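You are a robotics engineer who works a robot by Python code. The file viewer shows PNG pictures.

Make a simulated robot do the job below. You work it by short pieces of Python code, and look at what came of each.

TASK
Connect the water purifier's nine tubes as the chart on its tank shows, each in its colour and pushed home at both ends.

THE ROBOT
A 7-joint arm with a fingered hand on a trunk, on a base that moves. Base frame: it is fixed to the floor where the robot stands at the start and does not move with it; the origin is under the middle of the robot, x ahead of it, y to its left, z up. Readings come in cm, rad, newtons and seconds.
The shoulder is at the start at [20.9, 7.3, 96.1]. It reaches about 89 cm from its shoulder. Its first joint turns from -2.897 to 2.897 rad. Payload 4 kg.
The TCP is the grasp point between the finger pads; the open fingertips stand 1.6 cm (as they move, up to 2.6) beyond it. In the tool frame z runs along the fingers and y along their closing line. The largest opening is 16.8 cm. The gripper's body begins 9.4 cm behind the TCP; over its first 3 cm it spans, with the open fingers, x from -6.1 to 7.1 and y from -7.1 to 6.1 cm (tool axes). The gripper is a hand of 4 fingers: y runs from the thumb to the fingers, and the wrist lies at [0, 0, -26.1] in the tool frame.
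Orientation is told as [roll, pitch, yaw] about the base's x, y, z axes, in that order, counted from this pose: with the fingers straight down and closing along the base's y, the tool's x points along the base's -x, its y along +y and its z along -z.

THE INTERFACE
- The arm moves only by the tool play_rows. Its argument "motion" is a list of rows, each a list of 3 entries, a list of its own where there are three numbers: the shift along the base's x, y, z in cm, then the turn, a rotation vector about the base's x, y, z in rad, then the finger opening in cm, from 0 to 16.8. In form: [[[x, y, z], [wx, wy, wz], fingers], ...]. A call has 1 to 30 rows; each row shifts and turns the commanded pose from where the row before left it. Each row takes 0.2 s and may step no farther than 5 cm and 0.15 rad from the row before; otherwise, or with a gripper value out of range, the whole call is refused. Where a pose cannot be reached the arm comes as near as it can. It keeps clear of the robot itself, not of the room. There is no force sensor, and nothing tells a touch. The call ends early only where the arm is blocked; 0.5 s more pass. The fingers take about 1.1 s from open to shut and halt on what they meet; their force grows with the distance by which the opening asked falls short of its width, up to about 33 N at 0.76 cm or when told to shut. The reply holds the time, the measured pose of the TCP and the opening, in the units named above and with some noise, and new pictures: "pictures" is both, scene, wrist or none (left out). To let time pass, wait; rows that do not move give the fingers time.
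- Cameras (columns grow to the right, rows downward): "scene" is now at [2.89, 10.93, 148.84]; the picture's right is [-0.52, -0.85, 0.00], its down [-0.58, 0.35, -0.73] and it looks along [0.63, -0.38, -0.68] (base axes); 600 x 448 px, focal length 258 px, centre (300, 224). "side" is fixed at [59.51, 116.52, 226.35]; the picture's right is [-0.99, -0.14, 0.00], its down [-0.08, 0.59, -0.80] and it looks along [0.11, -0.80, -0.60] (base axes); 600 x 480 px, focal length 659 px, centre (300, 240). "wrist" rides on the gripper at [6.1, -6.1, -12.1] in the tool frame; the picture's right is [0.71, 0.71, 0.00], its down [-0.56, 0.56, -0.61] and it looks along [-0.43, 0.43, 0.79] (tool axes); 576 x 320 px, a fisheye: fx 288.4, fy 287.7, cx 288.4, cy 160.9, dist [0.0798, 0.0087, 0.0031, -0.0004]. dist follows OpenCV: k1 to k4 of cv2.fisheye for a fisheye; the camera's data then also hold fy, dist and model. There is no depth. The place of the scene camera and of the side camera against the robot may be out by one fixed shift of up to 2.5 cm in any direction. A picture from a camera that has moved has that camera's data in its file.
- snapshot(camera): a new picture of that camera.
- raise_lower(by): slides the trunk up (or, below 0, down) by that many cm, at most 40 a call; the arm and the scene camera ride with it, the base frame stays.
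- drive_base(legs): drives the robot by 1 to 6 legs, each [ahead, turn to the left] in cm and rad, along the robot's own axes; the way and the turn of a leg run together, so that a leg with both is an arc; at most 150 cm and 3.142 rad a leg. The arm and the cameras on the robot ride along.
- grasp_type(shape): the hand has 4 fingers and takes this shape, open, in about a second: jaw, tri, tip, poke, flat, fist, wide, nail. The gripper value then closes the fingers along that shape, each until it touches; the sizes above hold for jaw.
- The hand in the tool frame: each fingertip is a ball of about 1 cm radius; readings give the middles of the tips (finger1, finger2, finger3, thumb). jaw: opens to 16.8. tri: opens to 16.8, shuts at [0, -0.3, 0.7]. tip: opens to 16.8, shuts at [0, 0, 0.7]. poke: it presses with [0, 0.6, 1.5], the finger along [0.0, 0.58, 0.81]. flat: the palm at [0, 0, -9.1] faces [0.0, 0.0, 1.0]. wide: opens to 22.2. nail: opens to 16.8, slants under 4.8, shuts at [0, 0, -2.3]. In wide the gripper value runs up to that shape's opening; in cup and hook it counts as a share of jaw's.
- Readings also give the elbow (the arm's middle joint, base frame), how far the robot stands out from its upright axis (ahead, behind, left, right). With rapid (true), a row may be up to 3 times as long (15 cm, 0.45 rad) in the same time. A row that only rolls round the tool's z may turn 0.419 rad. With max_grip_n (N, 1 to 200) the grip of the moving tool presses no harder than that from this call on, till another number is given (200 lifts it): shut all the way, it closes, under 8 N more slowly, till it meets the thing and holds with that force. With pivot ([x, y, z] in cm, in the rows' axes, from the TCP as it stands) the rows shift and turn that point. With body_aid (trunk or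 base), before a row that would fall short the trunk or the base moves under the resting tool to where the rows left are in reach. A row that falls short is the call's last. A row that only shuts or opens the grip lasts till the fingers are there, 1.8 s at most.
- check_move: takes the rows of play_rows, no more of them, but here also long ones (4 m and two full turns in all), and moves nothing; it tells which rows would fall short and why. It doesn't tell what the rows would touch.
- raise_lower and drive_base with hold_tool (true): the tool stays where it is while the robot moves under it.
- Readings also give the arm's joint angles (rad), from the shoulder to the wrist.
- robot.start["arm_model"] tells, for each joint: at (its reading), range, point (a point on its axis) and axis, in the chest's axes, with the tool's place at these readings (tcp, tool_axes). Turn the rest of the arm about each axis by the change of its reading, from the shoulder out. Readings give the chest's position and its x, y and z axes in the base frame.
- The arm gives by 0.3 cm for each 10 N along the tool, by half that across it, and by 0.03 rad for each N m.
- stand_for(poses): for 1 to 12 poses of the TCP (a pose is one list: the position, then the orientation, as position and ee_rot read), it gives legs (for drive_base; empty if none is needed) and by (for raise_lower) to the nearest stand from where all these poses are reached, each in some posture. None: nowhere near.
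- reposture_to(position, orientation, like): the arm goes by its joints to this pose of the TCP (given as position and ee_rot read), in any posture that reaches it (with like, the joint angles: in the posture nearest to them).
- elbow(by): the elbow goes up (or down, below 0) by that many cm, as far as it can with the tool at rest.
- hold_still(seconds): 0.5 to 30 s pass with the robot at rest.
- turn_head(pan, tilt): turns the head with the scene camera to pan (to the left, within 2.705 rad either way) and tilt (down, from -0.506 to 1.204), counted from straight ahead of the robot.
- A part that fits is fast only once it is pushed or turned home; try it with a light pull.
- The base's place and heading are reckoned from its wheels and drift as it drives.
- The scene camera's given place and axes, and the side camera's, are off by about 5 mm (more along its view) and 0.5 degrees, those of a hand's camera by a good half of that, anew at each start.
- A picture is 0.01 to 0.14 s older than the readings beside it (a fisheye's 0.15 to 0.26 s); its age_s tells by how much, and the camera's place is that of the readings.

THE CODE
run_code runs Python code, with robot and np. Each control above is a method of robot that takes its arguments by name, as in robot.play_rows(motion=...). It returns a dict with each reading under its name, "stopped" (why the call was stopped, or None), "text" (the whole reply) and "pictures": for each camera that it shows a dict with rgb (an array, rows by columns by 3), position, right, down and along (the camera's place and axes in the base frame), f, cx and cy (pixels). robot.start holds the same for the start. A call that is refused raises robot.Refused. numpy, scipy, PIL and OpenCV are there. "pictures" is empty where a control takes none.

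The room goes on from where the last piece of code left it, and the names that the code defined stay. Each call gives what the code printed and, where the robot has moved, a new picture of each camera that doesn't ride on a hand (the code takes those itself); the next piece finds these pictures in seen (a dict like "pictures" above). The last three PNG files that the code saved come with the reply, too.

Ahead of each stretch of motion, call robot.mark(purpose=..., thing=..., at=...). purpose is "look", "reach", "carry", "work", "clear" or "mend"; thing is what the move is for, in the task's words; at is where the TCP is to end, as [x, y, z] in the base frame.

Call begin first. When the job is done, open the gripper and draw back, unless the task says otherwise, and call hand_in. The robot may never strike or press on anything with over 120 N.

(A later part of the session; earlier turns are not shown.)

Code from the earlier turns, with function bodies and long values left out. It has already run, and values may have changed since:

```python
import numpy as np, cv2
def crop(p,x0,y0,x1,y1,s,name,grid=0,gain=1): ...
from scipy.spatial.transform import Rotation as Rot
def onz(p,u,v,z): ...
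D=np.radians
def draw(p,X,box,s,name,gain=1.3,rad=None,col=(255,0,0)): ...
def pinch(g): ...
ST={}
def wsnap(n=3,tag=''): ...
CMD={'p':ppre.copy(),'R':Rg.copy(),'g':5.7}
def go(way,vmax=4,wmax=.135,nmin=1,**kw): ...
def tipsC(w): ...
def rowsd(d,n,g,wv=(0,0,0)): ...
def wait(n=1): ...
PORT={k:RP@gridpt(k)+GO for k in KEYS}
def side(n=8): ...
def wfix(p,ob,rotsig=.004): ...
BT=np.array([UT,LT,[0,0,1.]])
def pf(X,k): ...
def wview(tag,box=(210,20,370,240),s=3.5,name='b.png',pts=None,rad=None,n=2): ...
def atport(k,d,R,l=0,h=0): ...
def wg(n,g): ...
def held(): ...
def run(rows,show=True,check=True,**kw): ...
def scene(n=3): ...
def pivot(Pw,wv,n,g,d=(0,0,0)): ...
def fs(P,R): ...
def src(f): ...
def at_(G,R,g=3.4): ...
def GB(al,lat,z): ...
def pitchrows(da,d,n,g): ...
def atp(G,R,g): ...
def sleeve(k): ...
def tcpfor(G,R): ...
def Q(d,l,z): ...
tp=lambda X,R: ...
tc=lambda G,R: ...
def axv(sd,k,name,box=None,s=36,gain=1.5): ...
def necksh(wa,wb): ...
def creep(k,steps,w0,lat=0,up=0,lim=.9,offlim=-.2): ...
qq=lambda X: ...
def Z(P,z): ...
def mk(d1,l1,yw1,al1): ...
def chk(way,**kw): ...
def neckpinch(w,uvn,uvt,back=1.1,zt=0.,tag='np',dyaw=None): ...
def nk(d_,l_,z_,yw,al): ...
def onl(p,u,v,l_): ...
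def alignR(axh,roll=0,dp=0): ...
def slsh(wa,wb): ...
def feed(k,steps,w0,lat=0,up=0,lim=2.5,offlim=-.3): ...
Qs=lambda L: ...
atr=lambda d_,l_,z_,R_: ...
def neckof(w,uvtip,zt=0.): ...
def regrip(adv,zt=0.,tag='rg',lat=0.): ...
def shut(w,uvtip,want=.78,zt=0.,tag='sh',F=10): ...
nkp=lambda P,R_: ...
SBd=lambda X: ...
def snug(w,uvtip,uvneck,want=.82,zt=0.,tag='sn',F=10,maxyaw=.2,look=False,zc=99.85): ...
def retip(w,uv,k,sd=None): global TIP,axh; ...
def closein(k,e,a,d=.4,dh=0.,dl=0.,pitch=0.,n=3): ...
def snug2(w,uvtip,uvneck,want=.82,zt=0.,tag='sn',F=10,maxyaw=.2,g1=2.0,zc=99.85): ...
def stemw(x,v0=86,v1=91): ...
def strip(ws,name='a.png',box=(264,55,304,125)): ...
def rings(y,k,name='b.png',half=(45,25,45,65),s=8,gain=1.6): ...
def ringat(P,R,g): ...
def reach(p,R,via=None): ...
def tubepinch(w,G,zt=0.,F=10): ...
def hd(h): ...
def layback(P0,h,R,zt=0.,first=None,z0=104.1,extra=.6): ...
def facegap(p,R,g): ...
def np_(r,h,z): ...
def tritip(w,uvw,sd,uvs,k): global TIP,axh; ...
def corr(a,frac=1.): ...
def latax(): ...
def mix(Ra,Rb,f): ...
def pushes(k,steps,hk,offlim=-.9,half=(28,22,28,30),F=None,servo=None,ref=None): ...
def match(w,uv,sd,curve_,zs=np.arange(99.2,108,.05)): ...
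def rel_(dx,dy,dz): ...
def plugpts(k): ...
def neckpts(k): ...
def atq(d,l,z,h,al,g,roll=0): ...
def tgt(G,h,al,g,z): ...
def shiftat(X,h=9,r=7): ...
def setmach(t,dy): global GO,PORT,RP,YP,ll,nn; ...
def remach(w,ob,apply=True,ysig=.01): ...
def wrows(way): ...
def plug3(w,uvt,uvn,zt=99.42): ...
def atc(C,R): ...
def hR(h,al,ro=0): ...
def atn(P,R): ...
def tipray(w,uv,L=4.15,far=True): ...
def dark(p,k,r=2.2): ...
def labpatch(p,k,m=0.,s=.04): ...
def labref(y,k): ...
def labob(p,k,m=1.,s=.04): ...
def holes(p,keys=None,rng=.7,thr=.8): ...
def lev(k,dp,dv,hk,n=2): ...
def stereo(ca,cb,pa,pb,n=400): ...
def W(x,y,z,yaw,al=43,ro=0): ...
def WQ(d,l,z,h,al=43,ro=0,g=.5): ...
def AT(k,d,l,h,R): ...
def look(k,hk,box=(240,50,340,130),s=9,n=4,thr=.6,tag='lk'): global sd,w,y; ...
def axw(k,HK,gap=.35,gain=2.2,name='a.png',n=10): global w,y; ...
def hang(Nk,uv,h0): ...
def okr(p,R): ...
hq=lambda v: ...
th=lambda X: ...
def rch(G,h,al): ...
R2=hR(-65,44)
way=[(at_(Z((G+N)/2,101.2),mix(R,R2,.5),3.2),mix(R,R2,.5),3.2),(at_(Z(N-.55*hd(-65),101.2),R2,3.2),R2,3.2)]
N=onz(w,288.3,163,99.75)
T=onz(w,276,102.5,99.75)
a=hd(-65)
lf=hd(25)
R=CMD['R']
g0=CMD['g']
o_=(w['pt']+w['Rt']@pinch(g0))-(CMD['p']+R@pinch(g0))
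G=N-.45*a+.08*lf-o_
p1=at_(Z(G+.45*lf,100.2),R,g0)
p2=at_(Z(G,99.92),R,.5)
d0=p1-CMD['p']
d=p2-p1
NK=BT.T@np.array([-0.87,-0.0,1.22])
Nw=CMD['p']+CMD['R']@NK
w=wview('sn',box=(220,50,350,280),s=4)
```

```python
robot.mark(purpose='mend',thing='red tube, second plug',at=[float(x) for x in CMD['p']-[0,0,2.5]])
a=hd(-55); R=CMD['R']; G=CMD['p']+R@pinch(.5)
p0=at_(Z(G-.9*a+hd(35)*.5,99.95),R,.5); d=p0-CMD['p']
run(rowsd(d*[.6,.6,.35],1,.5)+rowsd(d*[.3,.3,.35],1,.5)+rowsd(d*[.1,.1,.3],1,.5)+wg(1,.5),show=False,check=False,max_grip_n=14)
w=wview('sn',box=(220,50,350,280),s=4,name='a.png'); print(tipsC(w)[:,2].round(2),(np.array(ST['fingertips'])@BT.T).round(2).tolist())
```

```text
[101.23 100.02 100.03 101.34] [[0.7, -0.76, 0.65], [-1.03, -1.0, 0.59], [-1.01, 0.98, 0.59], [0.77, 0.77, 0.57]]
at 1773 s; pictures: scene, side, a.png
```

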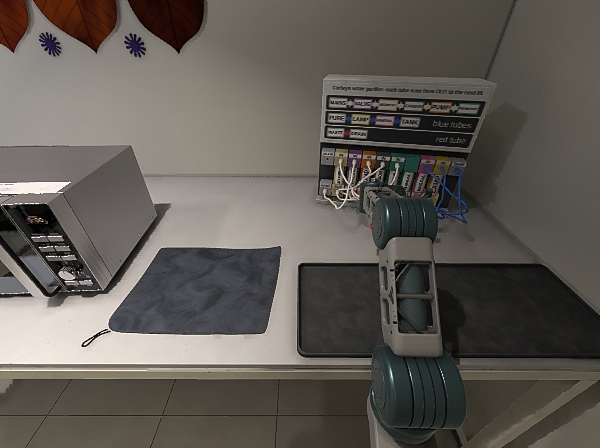

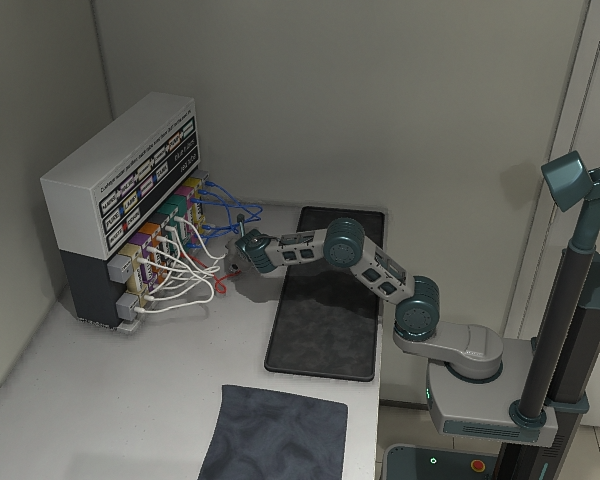

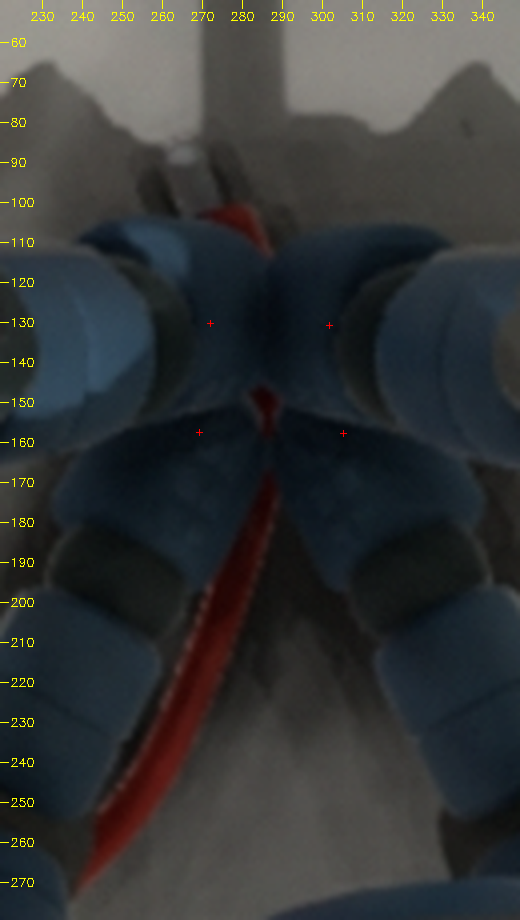

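```python
R=CMD['R']; G=CMD['p']+R@pinch(.5)
p1=at_(Z(G+hd(35)*.3,100.3),R,2.4); d=p1-CMD['p']
run(rowsd(d*.4,1,1.6)+rowsd(d*.6,1,2.4)+wg(1,2.4),show=False,check=False,max_grip_n=12)
w=wview('hov',box=(220,50,350,280),s=4); print(tipsC(w)[:,2].round(2))
```

```text
[102.27 100.11 100.2  102.19]
at 1774 s; pictures: scene, side, b.png
```

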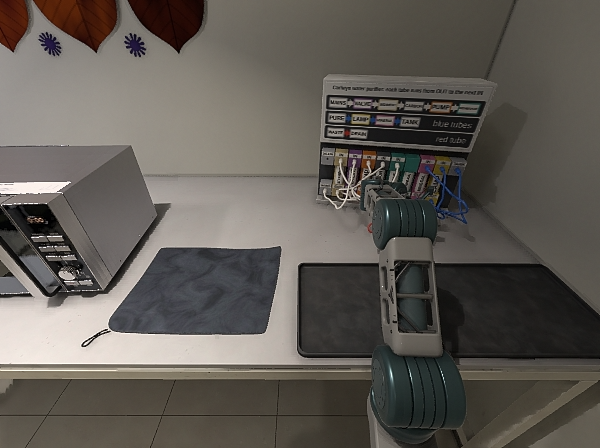

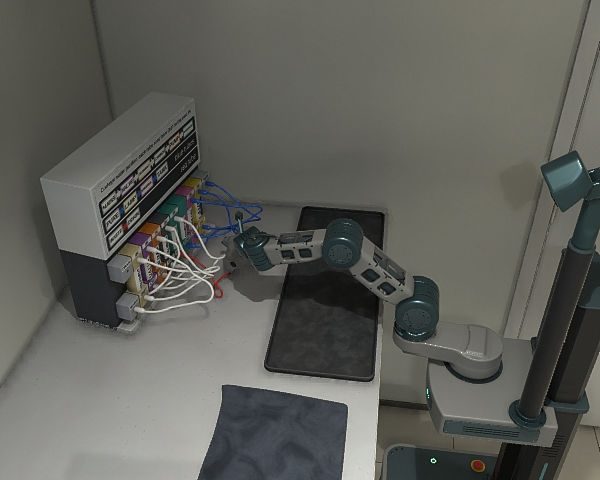

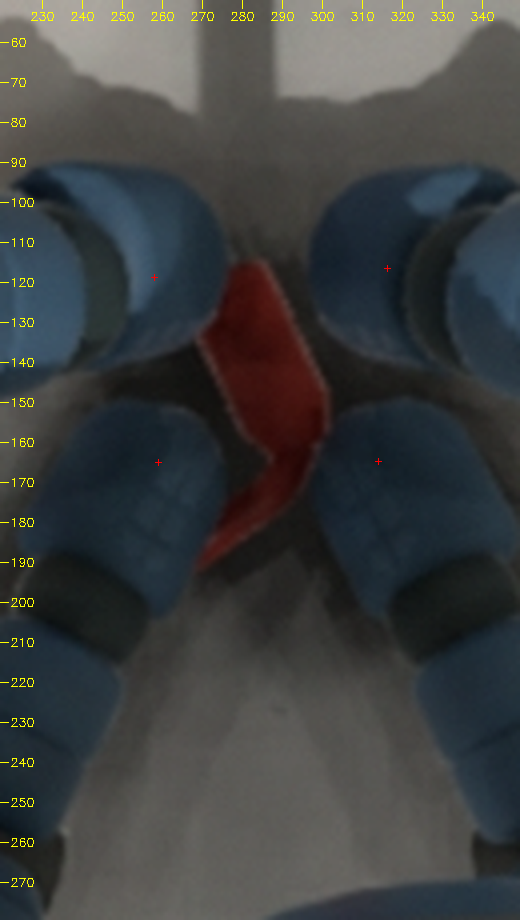

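```python
N=onz(w,293.5,162,99.75); m=tipsC(w)[1:3].mean(0); a=hd(-55); lf=hd(35); ah=(N-m)@a; print('ahead',ah.round(2),'left',((N-m)@lf).round(2))
R=CMD['R']; G0=CMD['p']+R@pinch(2.4); R1=hR(-63,45)
G=G0+a*(ah-.68)+lf*.0
pa=at_(Z(G+lf*.35,100.9),R1,3.0); pb=at_(Z(G+lf*.45,100.2),R1,3.0); p2=at_(Z(G,99.92),R1,.5)
run(rowsd((pa-CMD['p'])*[.3,.3,1],1,3.0)+rowsd((pa-CMD['p'])*[.7,.7,0],2,3.0,Rot.from_matrix(R1@R.T).as_rotvec())+rowsd(pb-pa,1,3.0),show=False)
w=wview('hov',box=(220,50,350,280),s=4,name='a.png'); print(tipsC(w)[:,2].round(2))
```

```text
ahead 0.23 left -0.39
[102.71 100.46 100.2  102.78]
at 1776 s; pictures: scene, side, a.png
```

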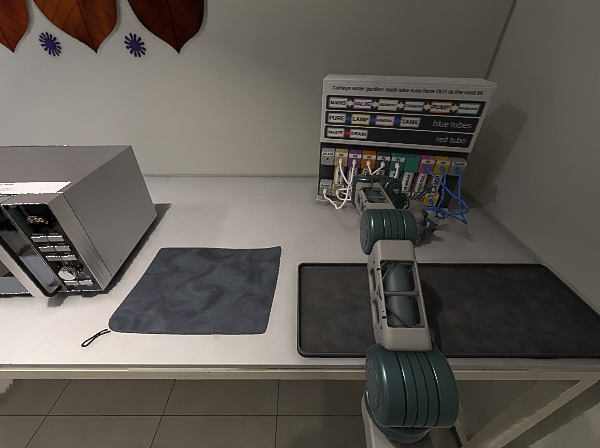

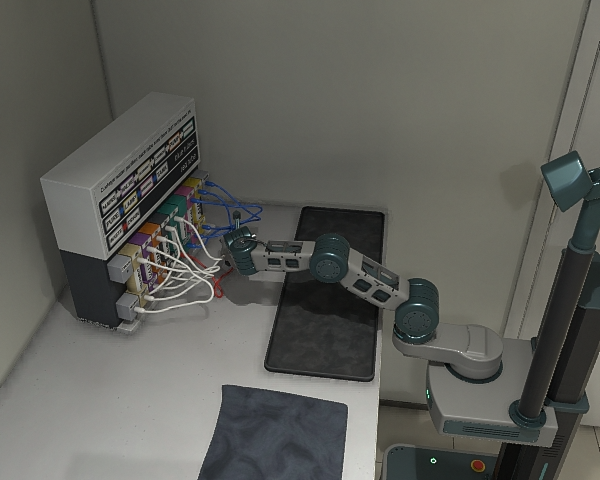

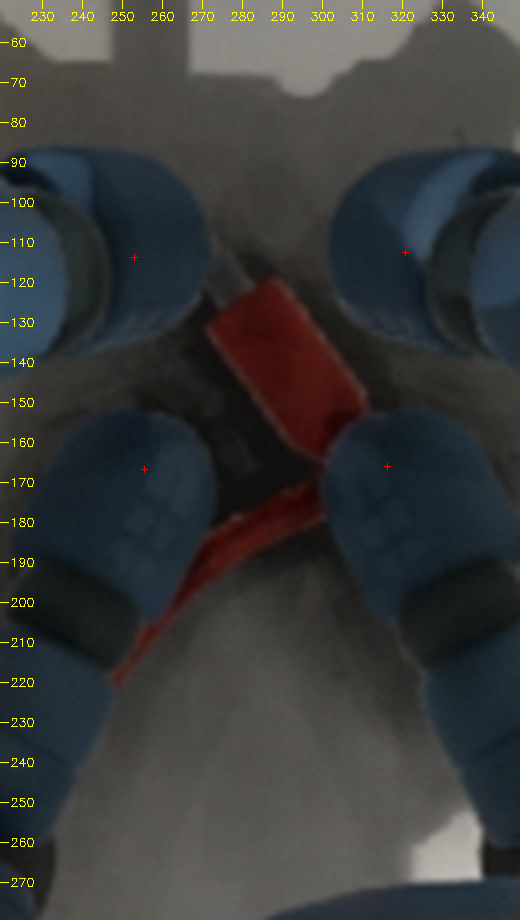

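```python
R=CMD['R']; G=CMD['p']+R@pinch(3.0); a=hd(-63); lf=hd(27)
pa=at_(Z(G-lf*.6-a*.3,101.3),R,4.8); d=pa-CMD['p']
run(rowsd(d*[.2,.2,.8],1,3.6)+rowsd(d*[.8,.8,.2],1,4.8)+wg(1,4.8),show=False)
w=wview('hov',box=(200,60,380,290),s=4,name='a.png'); print(tipsC(w)[:,2].round(2))
```

```text
[104.59 101.17 101.15 104.51]
at 1776 s; pictures: scene, side, a.png
```

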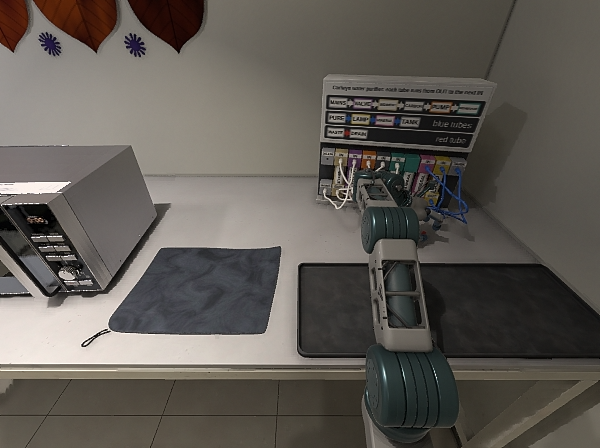

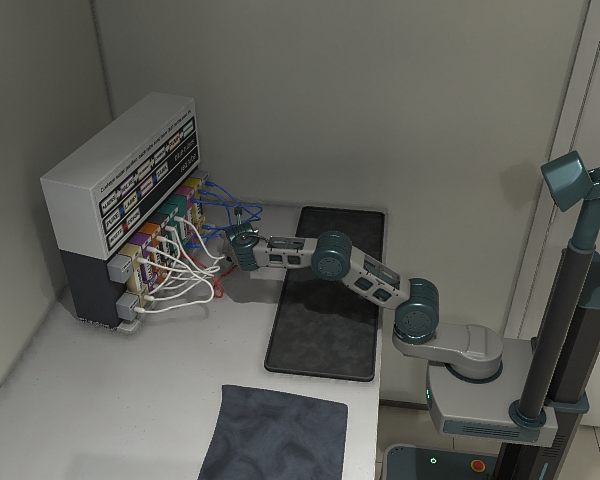

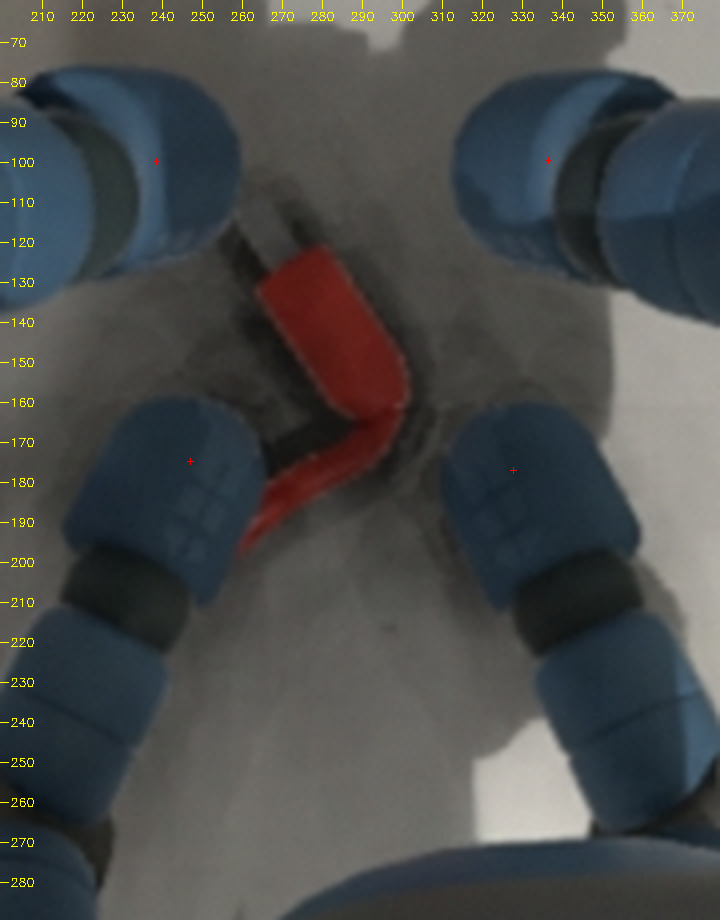

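```python
N=onz(w,296.5,162,99.75); m=tipsC(w)[1:3].mean(0); ah=(N-m)@a; le=(N-m)@lf; print('ahead',ah.round(2),'left',le.round(2))
G0=CMD['p']+R@pinch(4.8); G=G0+a*(ah-.6)
p1=at_(Z(G+.5*lf,100.2),R,4.8); p2=at_(Z(G+.2*lf,99.92),R,.5); d0=p1-CMD['p']; d=p2-p1
run(rowsd(d0*[.9,.9,.3],1,4.8)+rowsd(d0*[.1,.1,.7],1,4.8)+rowsd(d*.35,1,3.3)+rowsd(d*.35,1,1.9)+rowsd(d*.3,1,.5)+wg(3,.5),max_grip_n=12,show=False); held()
w=wview('sn',box=(220,50,350,280),s=4); print(tipsC(w)[:,2].round(2),(np.array(ST['fingertips'])@BT.T).round(2).tolist())
```

```text
ahead 1.0 left -0.57
t 1778.4 d 2.18 g 2.1
[101.51 100.06 100.04 101.53] [[0.99, -1.03, 0.41], [-1.15, -1.02, 0.33], [-1.19, 1.16, 0.34], [1.1, 1.06, 0.51]]
at 1779 s; pictures: scene, side, b.png
```

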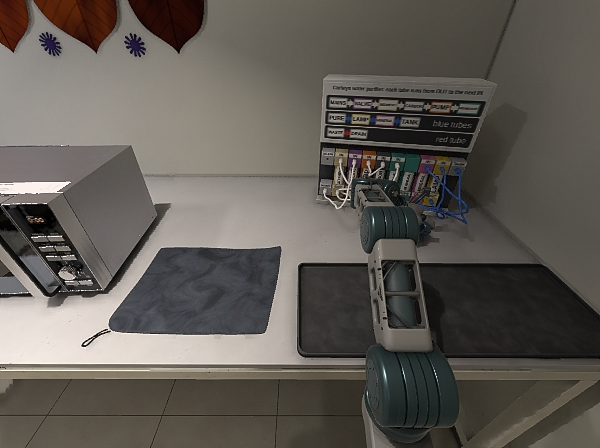

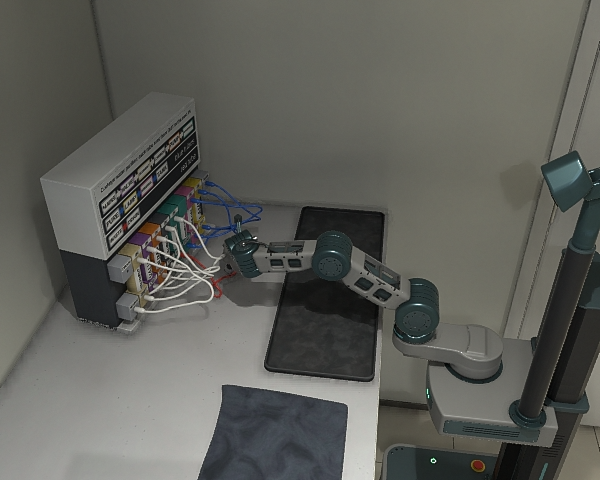

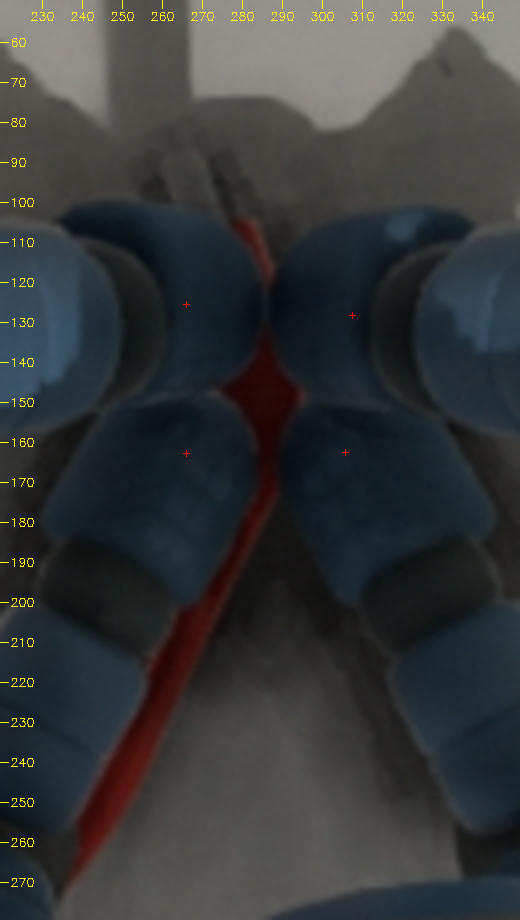

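```python
Nw=CMD['p']+CMD['R']@NK
run(rowsd([0,0,.35],1,.5)+pivot(Nw,[0,0,D(22)],4,.5,hd(40)*1.3-hd(-50)*.3)+wait(1),show=False,max_grip_n=6); held()
w=wview('sn',box=(220,50,350,280),s=4); print(tipsC(w)[:,2].round(2),(np.array(ST['fingertips'])@BT.T).round(2).tolist())
```

```text
t 1782.8 d 2.11 g 1.5
[101.65 100.18 100.14 101.43] [[0.9, -0.8, 0.31], [-1.06, -1.1, 0.43], [-1.08, 1.01, 0.47], [0.78, 0.78, 0.5]]
at 1783 s; pictures: scene, side, b.png
```

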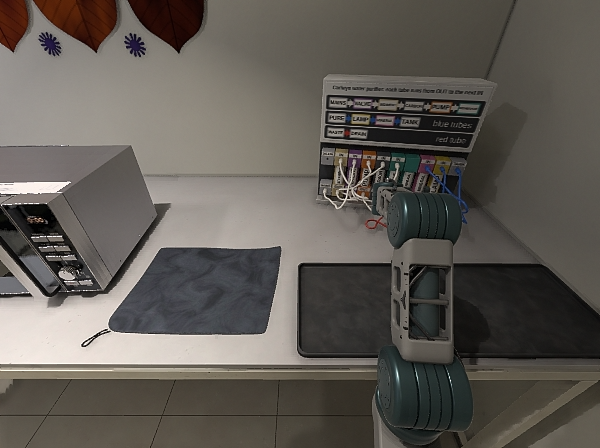

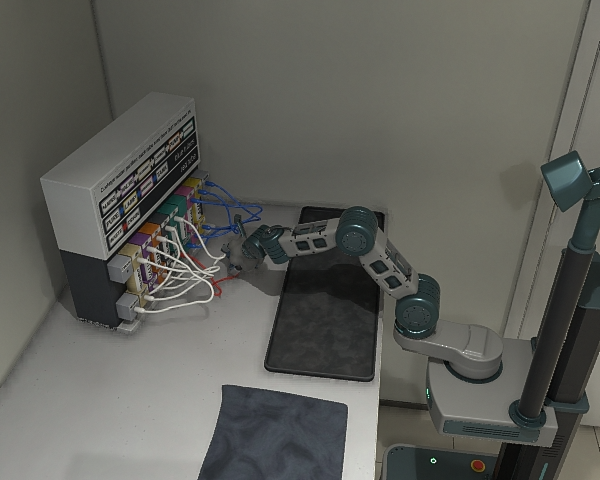

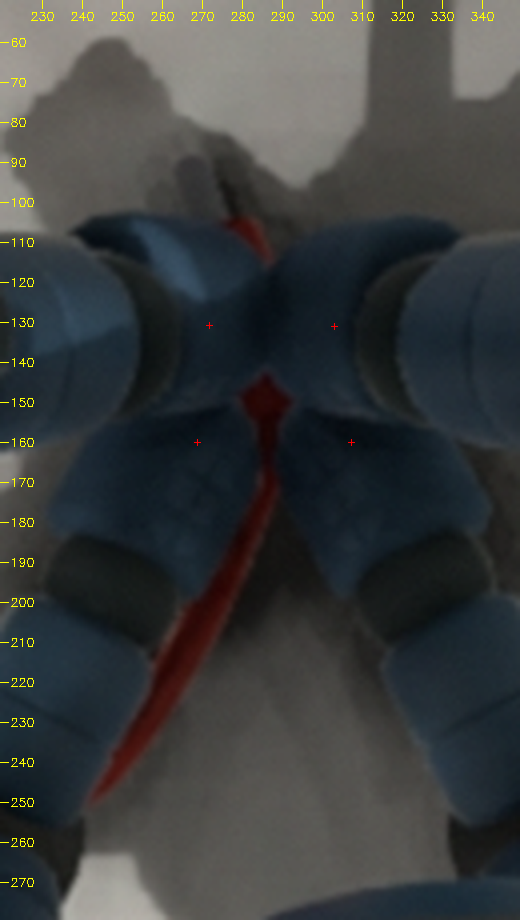

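```python
robot.mark(purpose='carry',thing='red tube, second plug to DRAIN',at=[float(x) for x in atport('t0',0,hR(0,35,15))])
NK=BT.T@np.array([-0.95,0.05,0.95]); print(qq(CMD['p']+CMD['R']@NK))
run(rowsd([0,0,.8],1,.5),show=False,check=False,max_grip_n=16)
way=[WQ(14.5,-20,105,-36,40),WQ(14.5,-18.5,112,-24,33),WQ(13.5,-17,119,-12,27),WQ(12.5,-15,124,-4,24)]
print(chk(way,vmax=2,wmax=.07)); go(way,vmax=2,wmax=.07); run(wait(1),show=False); held()
w=wview('lift',box=(150,20,420,320),s=3.3); print((np.array(ST['fingertips'])@BT.T).round(2).tolist())
sd=side(10); crop(sd,160,160,300,310,7,'a.png',10,1.4)
```

```text
[[ 13.7  -19.13 100.  ]]
ok
t 1787.8 p [98.74, -33.01, 125.22] e [-1.006, 0.703, 1.675] g 0.36 q [0.426, -0.195, 0.066, 1.632, 0.051, 0.293, 2.361] chest [21.5, -11.06, 109.93]  
t 1788.3 d 1.9 g 0.31
[[0.82, -0.86, 0.67], [-0.95, -0.95, 0.7], [-0.92, 0.95, 0.7], [0.83, 0.83, 0.74]]
at 1788 s; pictures: scene, side, b.png, a.png
```

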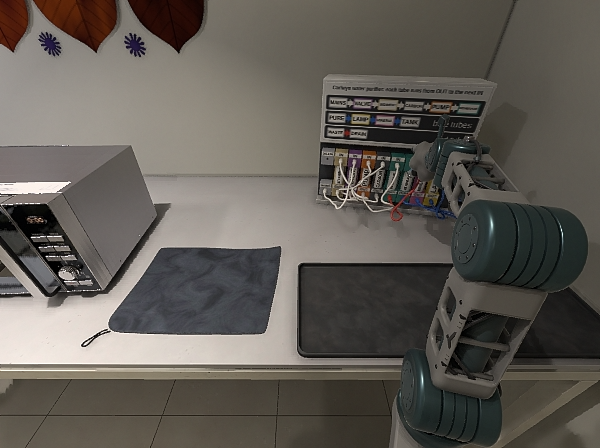

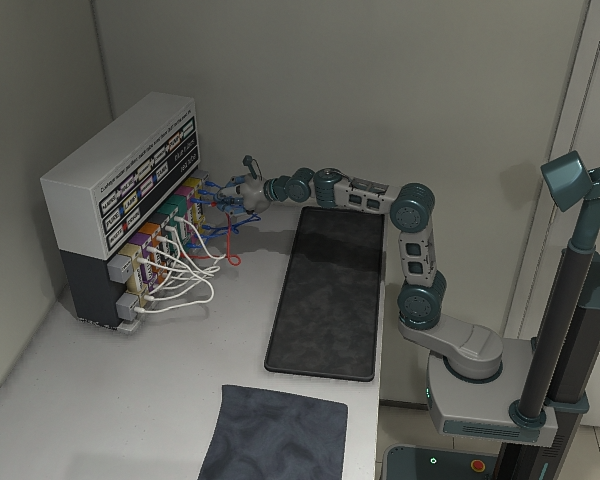

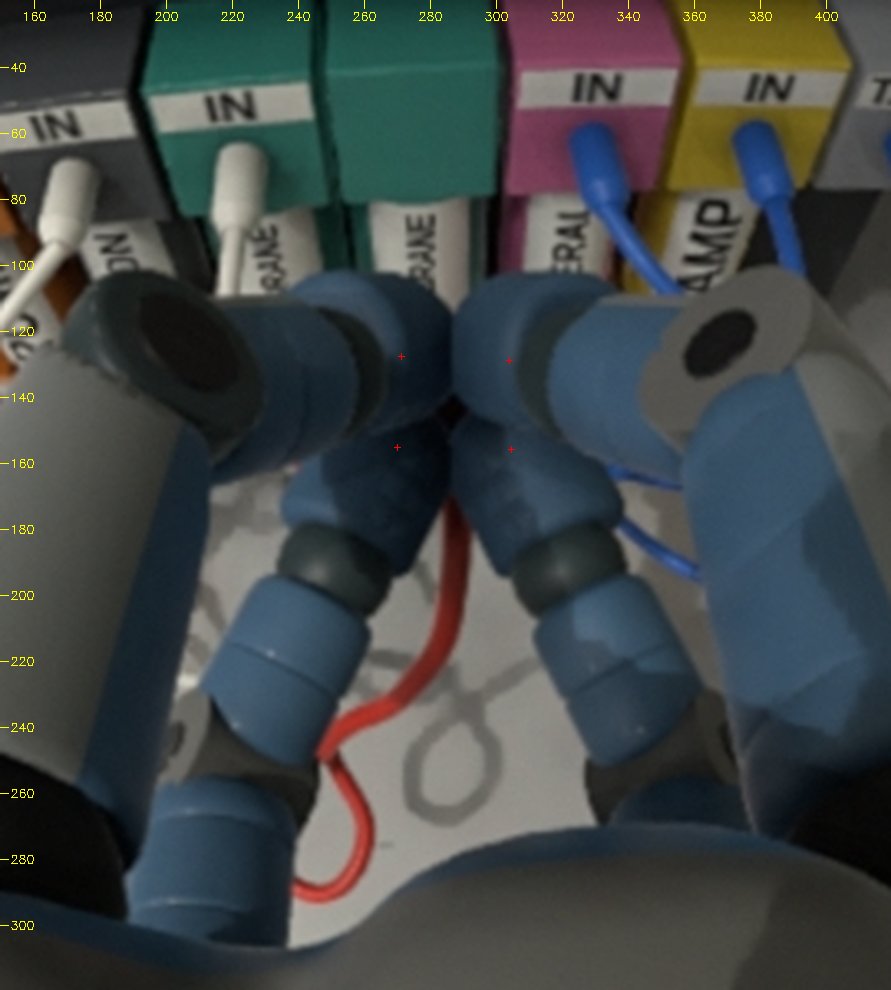

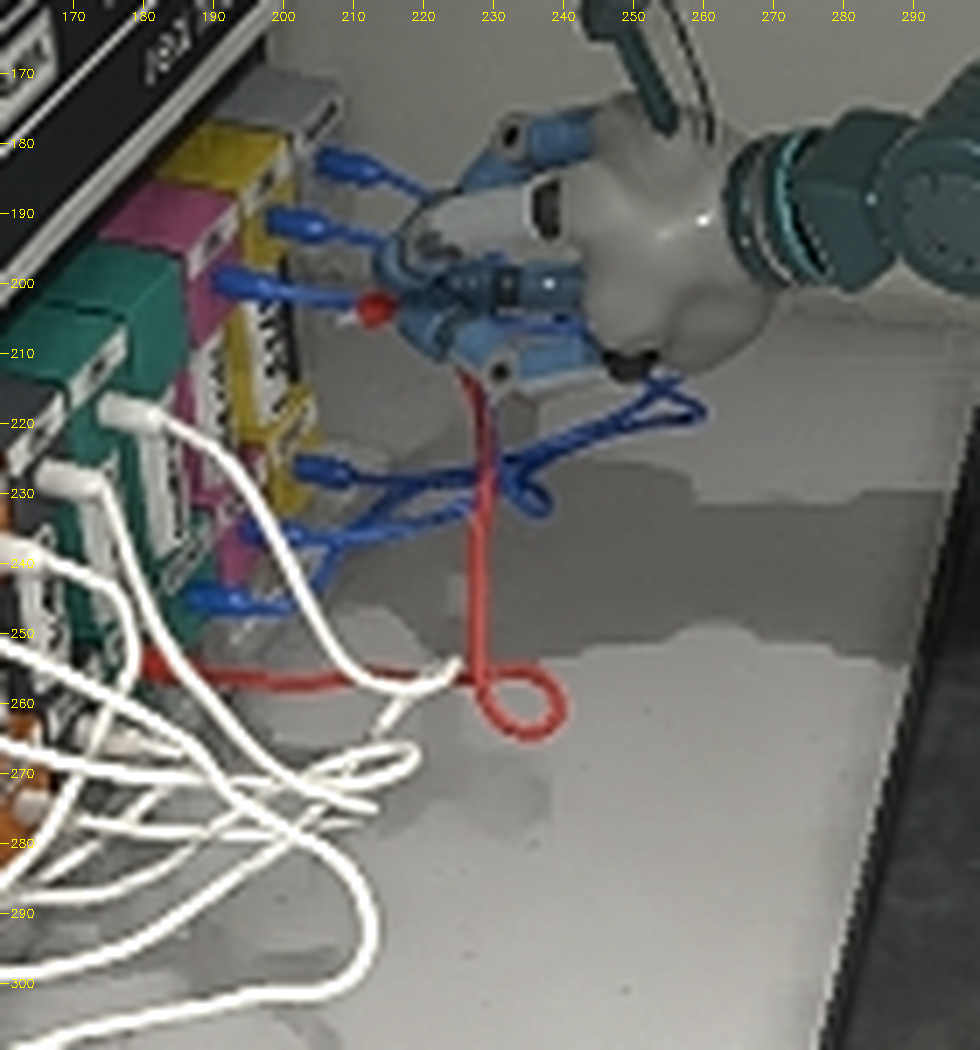

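```python
way=[WQ(10,-9,124.5,0,23),WQ(9,-2,124,4,23),WQ(9,3,123.5,6,23)]
print(chk(way,vmax=1.8,wmax=.07)); go(way,vmax=1.8,wmax=.07); run(wait(1),show=False); held()
w=wview('lift',box=(150,20,450,320),s=3.3); print((np.array(ST['fingertips'])@BT.T).round(2).tolist())
sd=side(10); crop(sd,130,190,270,320,7.5,'a.png',10,1.3)
```

```text
ok
t 1791.2 p [105.84, -15.88, 124.62] e [-1.034, 0.709, 1.836] g 0.34 q [0.197, -0.251, 0.225, 1.47, 0.154, 0.278, 2.377] chest [21.5, -11.05, 109.93]  
t 1791.5 d 1.78 g 0.35
[[0.82, -0.86, 0.67], [-0.83, -0.83, 0.66], [-0.92, 0.95, 0.7], [0.83, 0.83, 0.74]]
at 1792 s; pictures: scene, side, b.png, a.png
```

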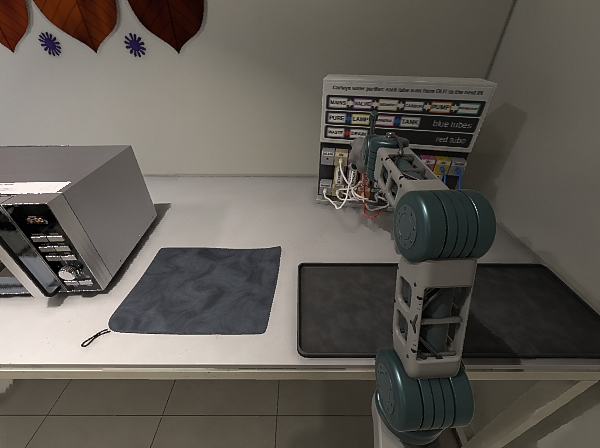

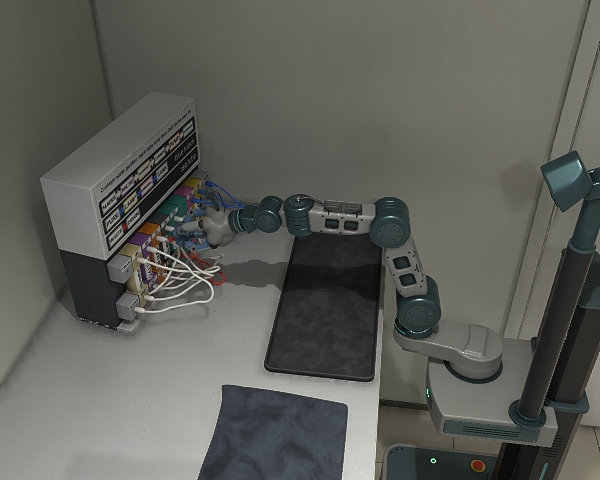

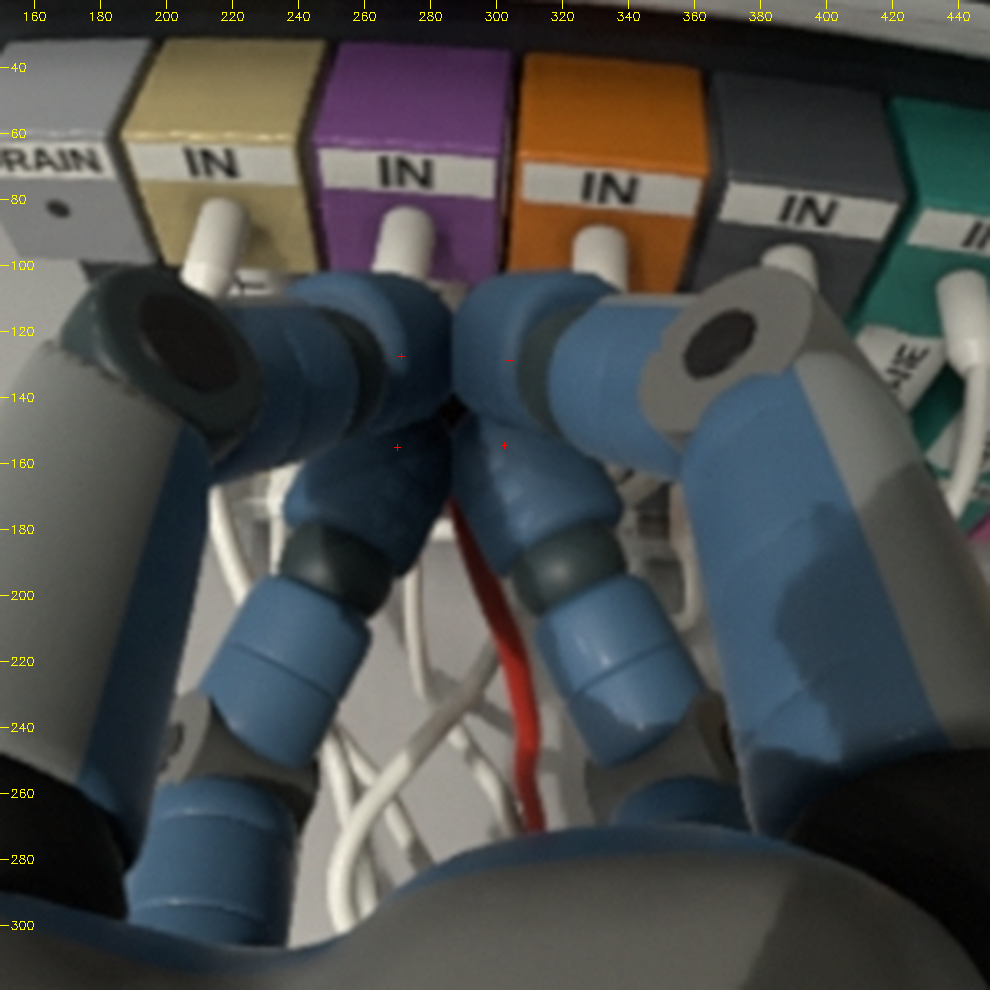

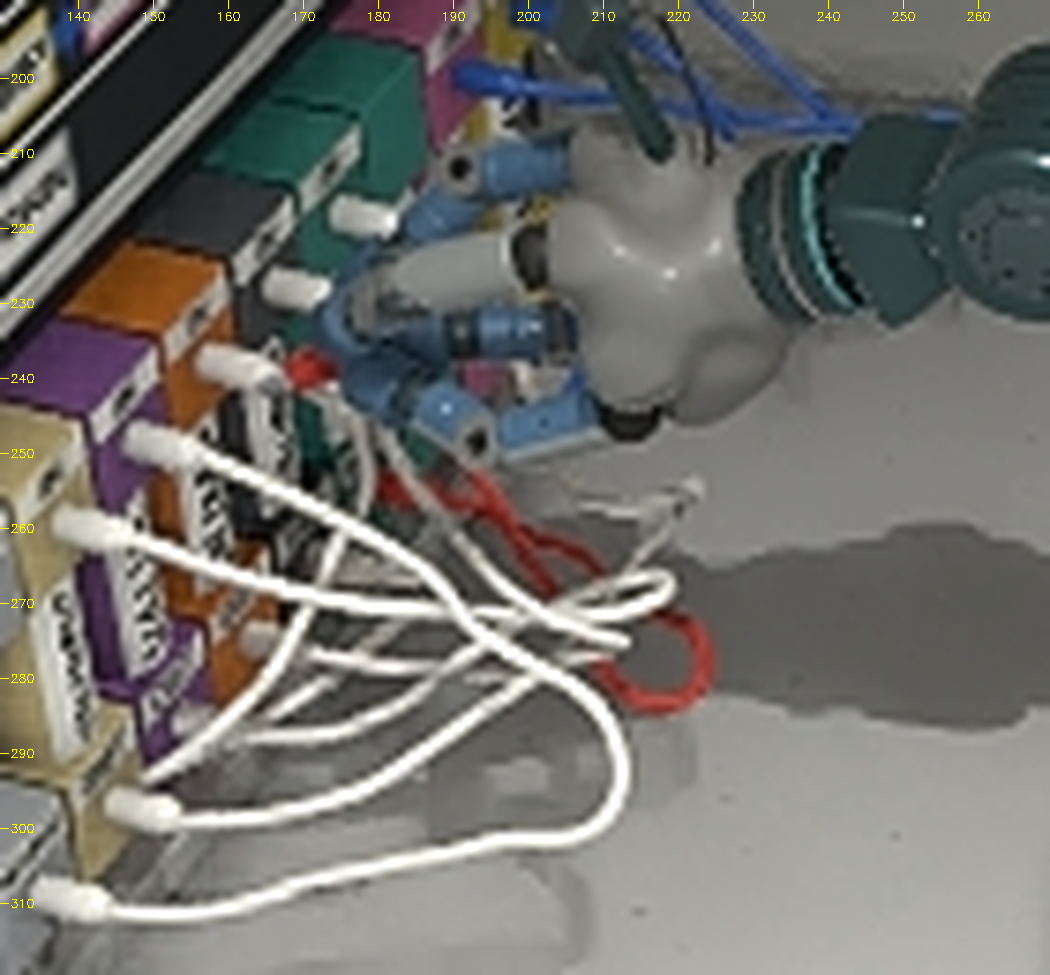

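```python
sc=scene(6); crop(sc,325,150,420,240,10,'c.png',10,1.4)
way=[WQ(8.5,9,123.5,6,23),WQ(8,14.5,123.3,3,23)]
print(chk(way,vmax=1.5,wmax=.07)); go(way,vmax=1.5,wmax=.07); run(wait(1),show=False); held()
w=wview('lift',box=(200,20,500,320),s=3.3); print((np.array(ST['fingertips'])@BT.T).round(2).tolist())
sd=side(10); crop(sd,105,200,245,330,7.5,'a.png',10,1.3)
```

```text
ok
t 1793.8 p [109.18, -5.02, 124.35] e [-1.032, 0.711, 1.787] g 0.35 q [-0.051, -0.239, 0.428, 1.194, 0.435, 0.353, 2.379] chest [21.51, -11.07, 109.93]  
t 1794.1 d 1.7 g 0.35
[[0.82, -0.86, 0.67], [-0.83, -0.83, 0.66], [-0.88, 0.86, 0.68], [0.83, 0.83, 0.74]]
at 1794 s; pictures: scene, side, c.png, b.png, a.png
```

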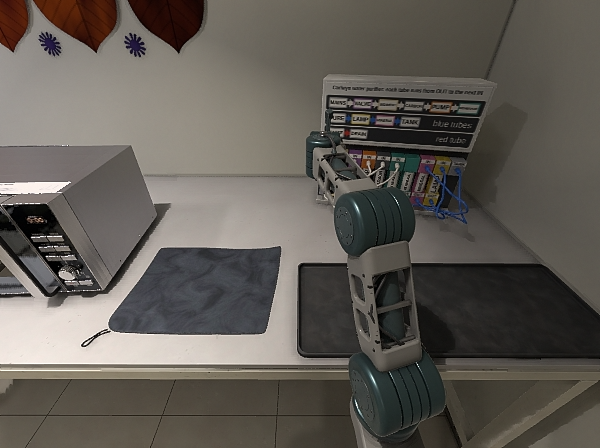

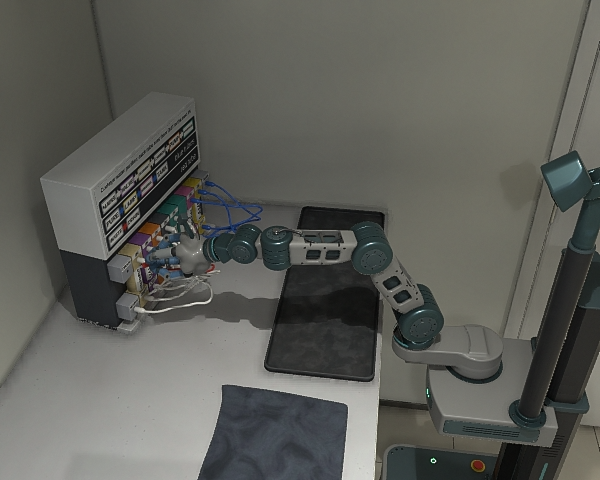

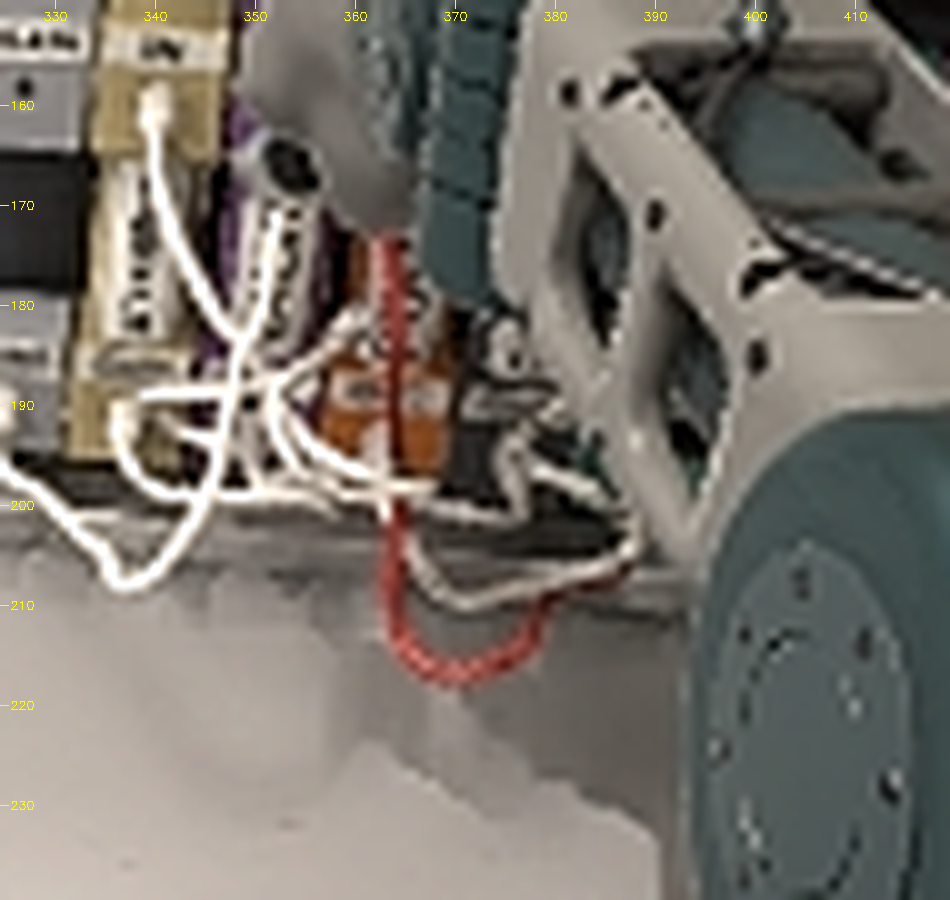

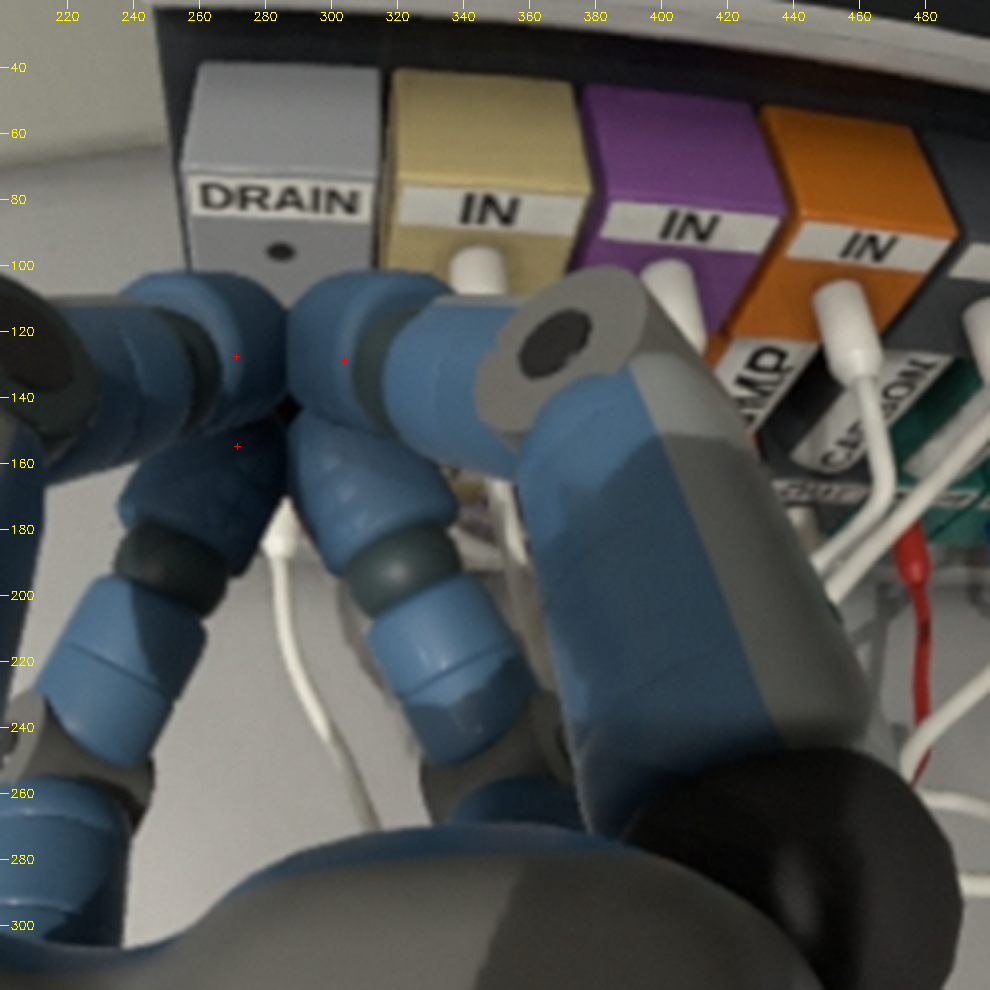

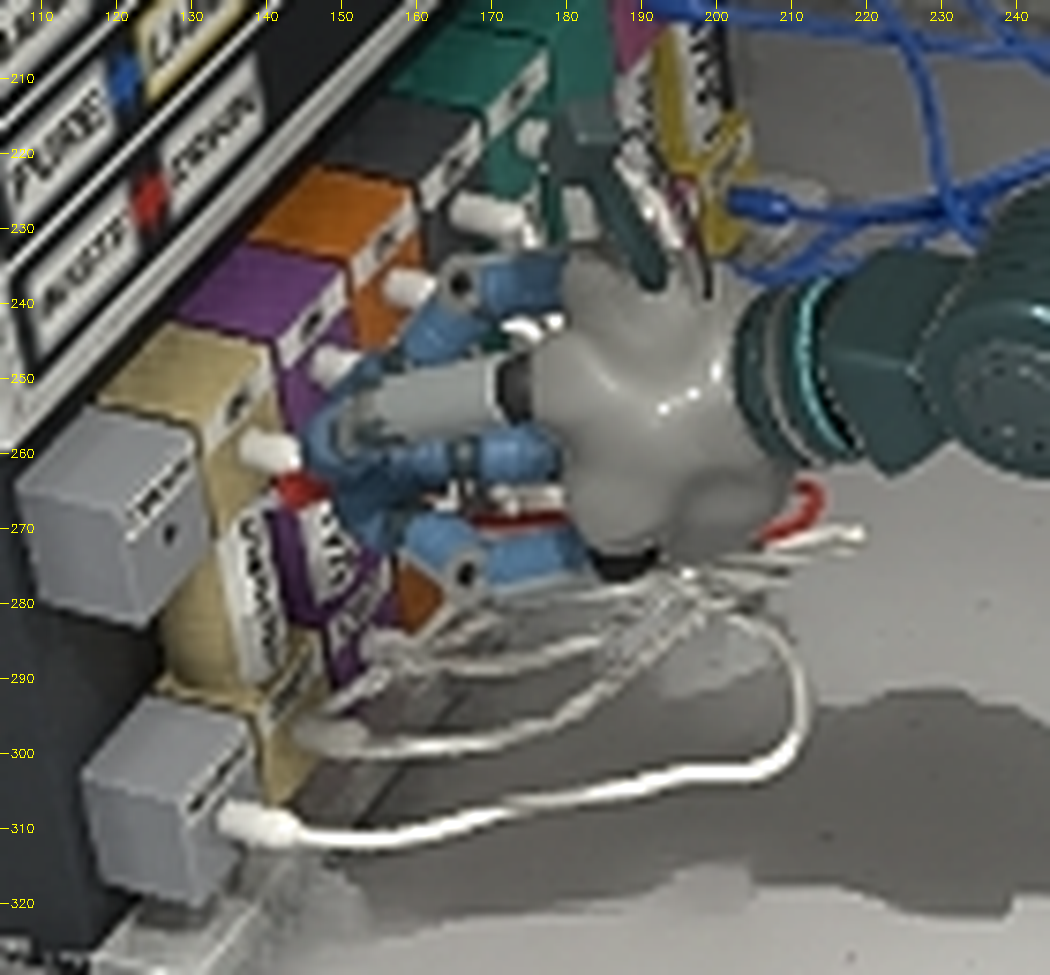

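```python
k='t0'; ob=holes(w,[k],rng=1.0,thr=.6); y=wfix(w,ob); print(ob,y['corr'].round(2))
Nk=y['pt']+y['Rt']@NK; print(pf(Nk,k))
sd=side(24); draw(sd,[Nk,PORT[k]],(122,252,160,280),26,'a.png',1.3)
for d,z,al in ((3,123.5,22),(3,122.2,28),(3,122.2,31),(3.5,122,34)): print(d,z,al,[(ro,okr(*WQ(d,15,z,0,al,ro)[:2])) for ro in (0,10,20)])
```

```text
{'t0': array([284.65,  95.9 ])} [ 0.11 -0.14  0.12 -0.   -0.   -0.  ]
[-7.96 -0.64  4.11]
3 123.5 22 [(0, 'ok'), (10, 'ok'), (20, 'ok')]
3 122.2 28 [(0, '0.4'), (10, 'ok'), (20, 'ok')]
3 122.2 31 [(0, '1.2'), (10, 'ok'), (20, 'ok')]
3.5 122 34 [(0, '1.7'), (10, '0.6'), (20, 'ok')]
at 1794 s; pictures: scene, side, a.png
```

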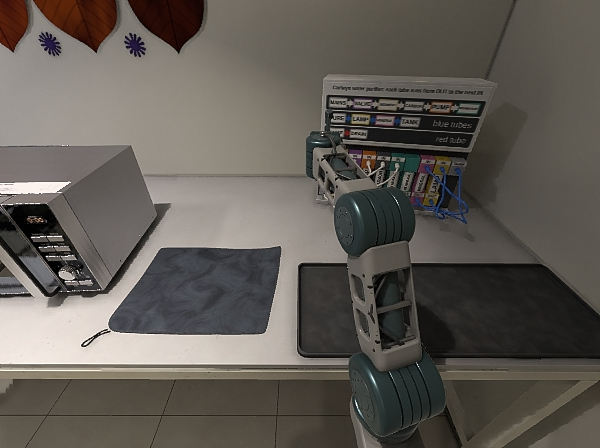

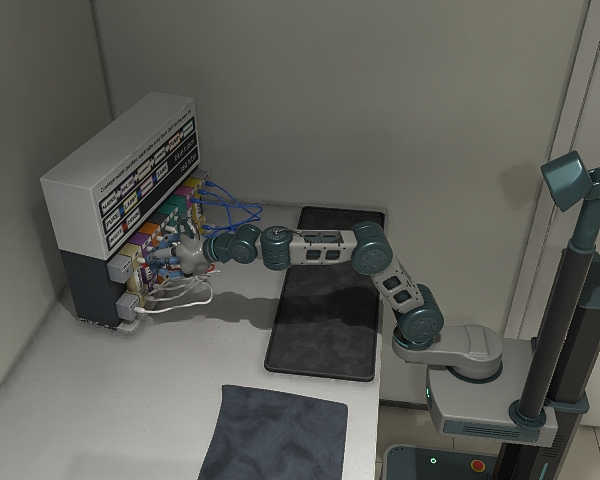

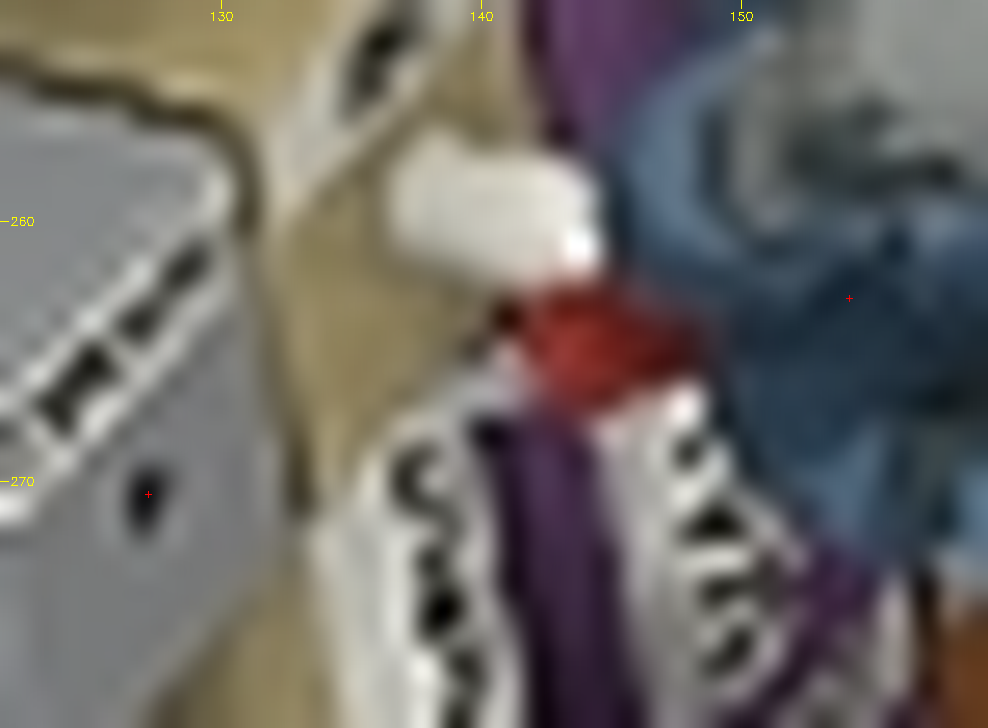

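```python
NK=BT.T@np.array([-0.95,0.05,1.3])
robot.mark(purpose='mend',thing='red tube, level the second plug on the DRAIN cap',at=[float(x) for x in WQ(3,14.5,122,0,32,10)[0]])
way=[WQ(5,14.4,125.2,0,19,4),WQ(2.4,14.4,125.0,0,18,6)]
print(chk(way,vmax=1.2,wmax=.06)); go(way,vmax=1.2,wmax=.06,show=False); run(wait(1),show=False)
sd=side(16); w=wsnap(3); draw(sd,[w['pt']+w['Rt']@NK,PORT[k]],(105,245,150,278),22,'a.png',1.3)
```

```text
ok
at 1796 s; pictures: scene, side, a.png
```

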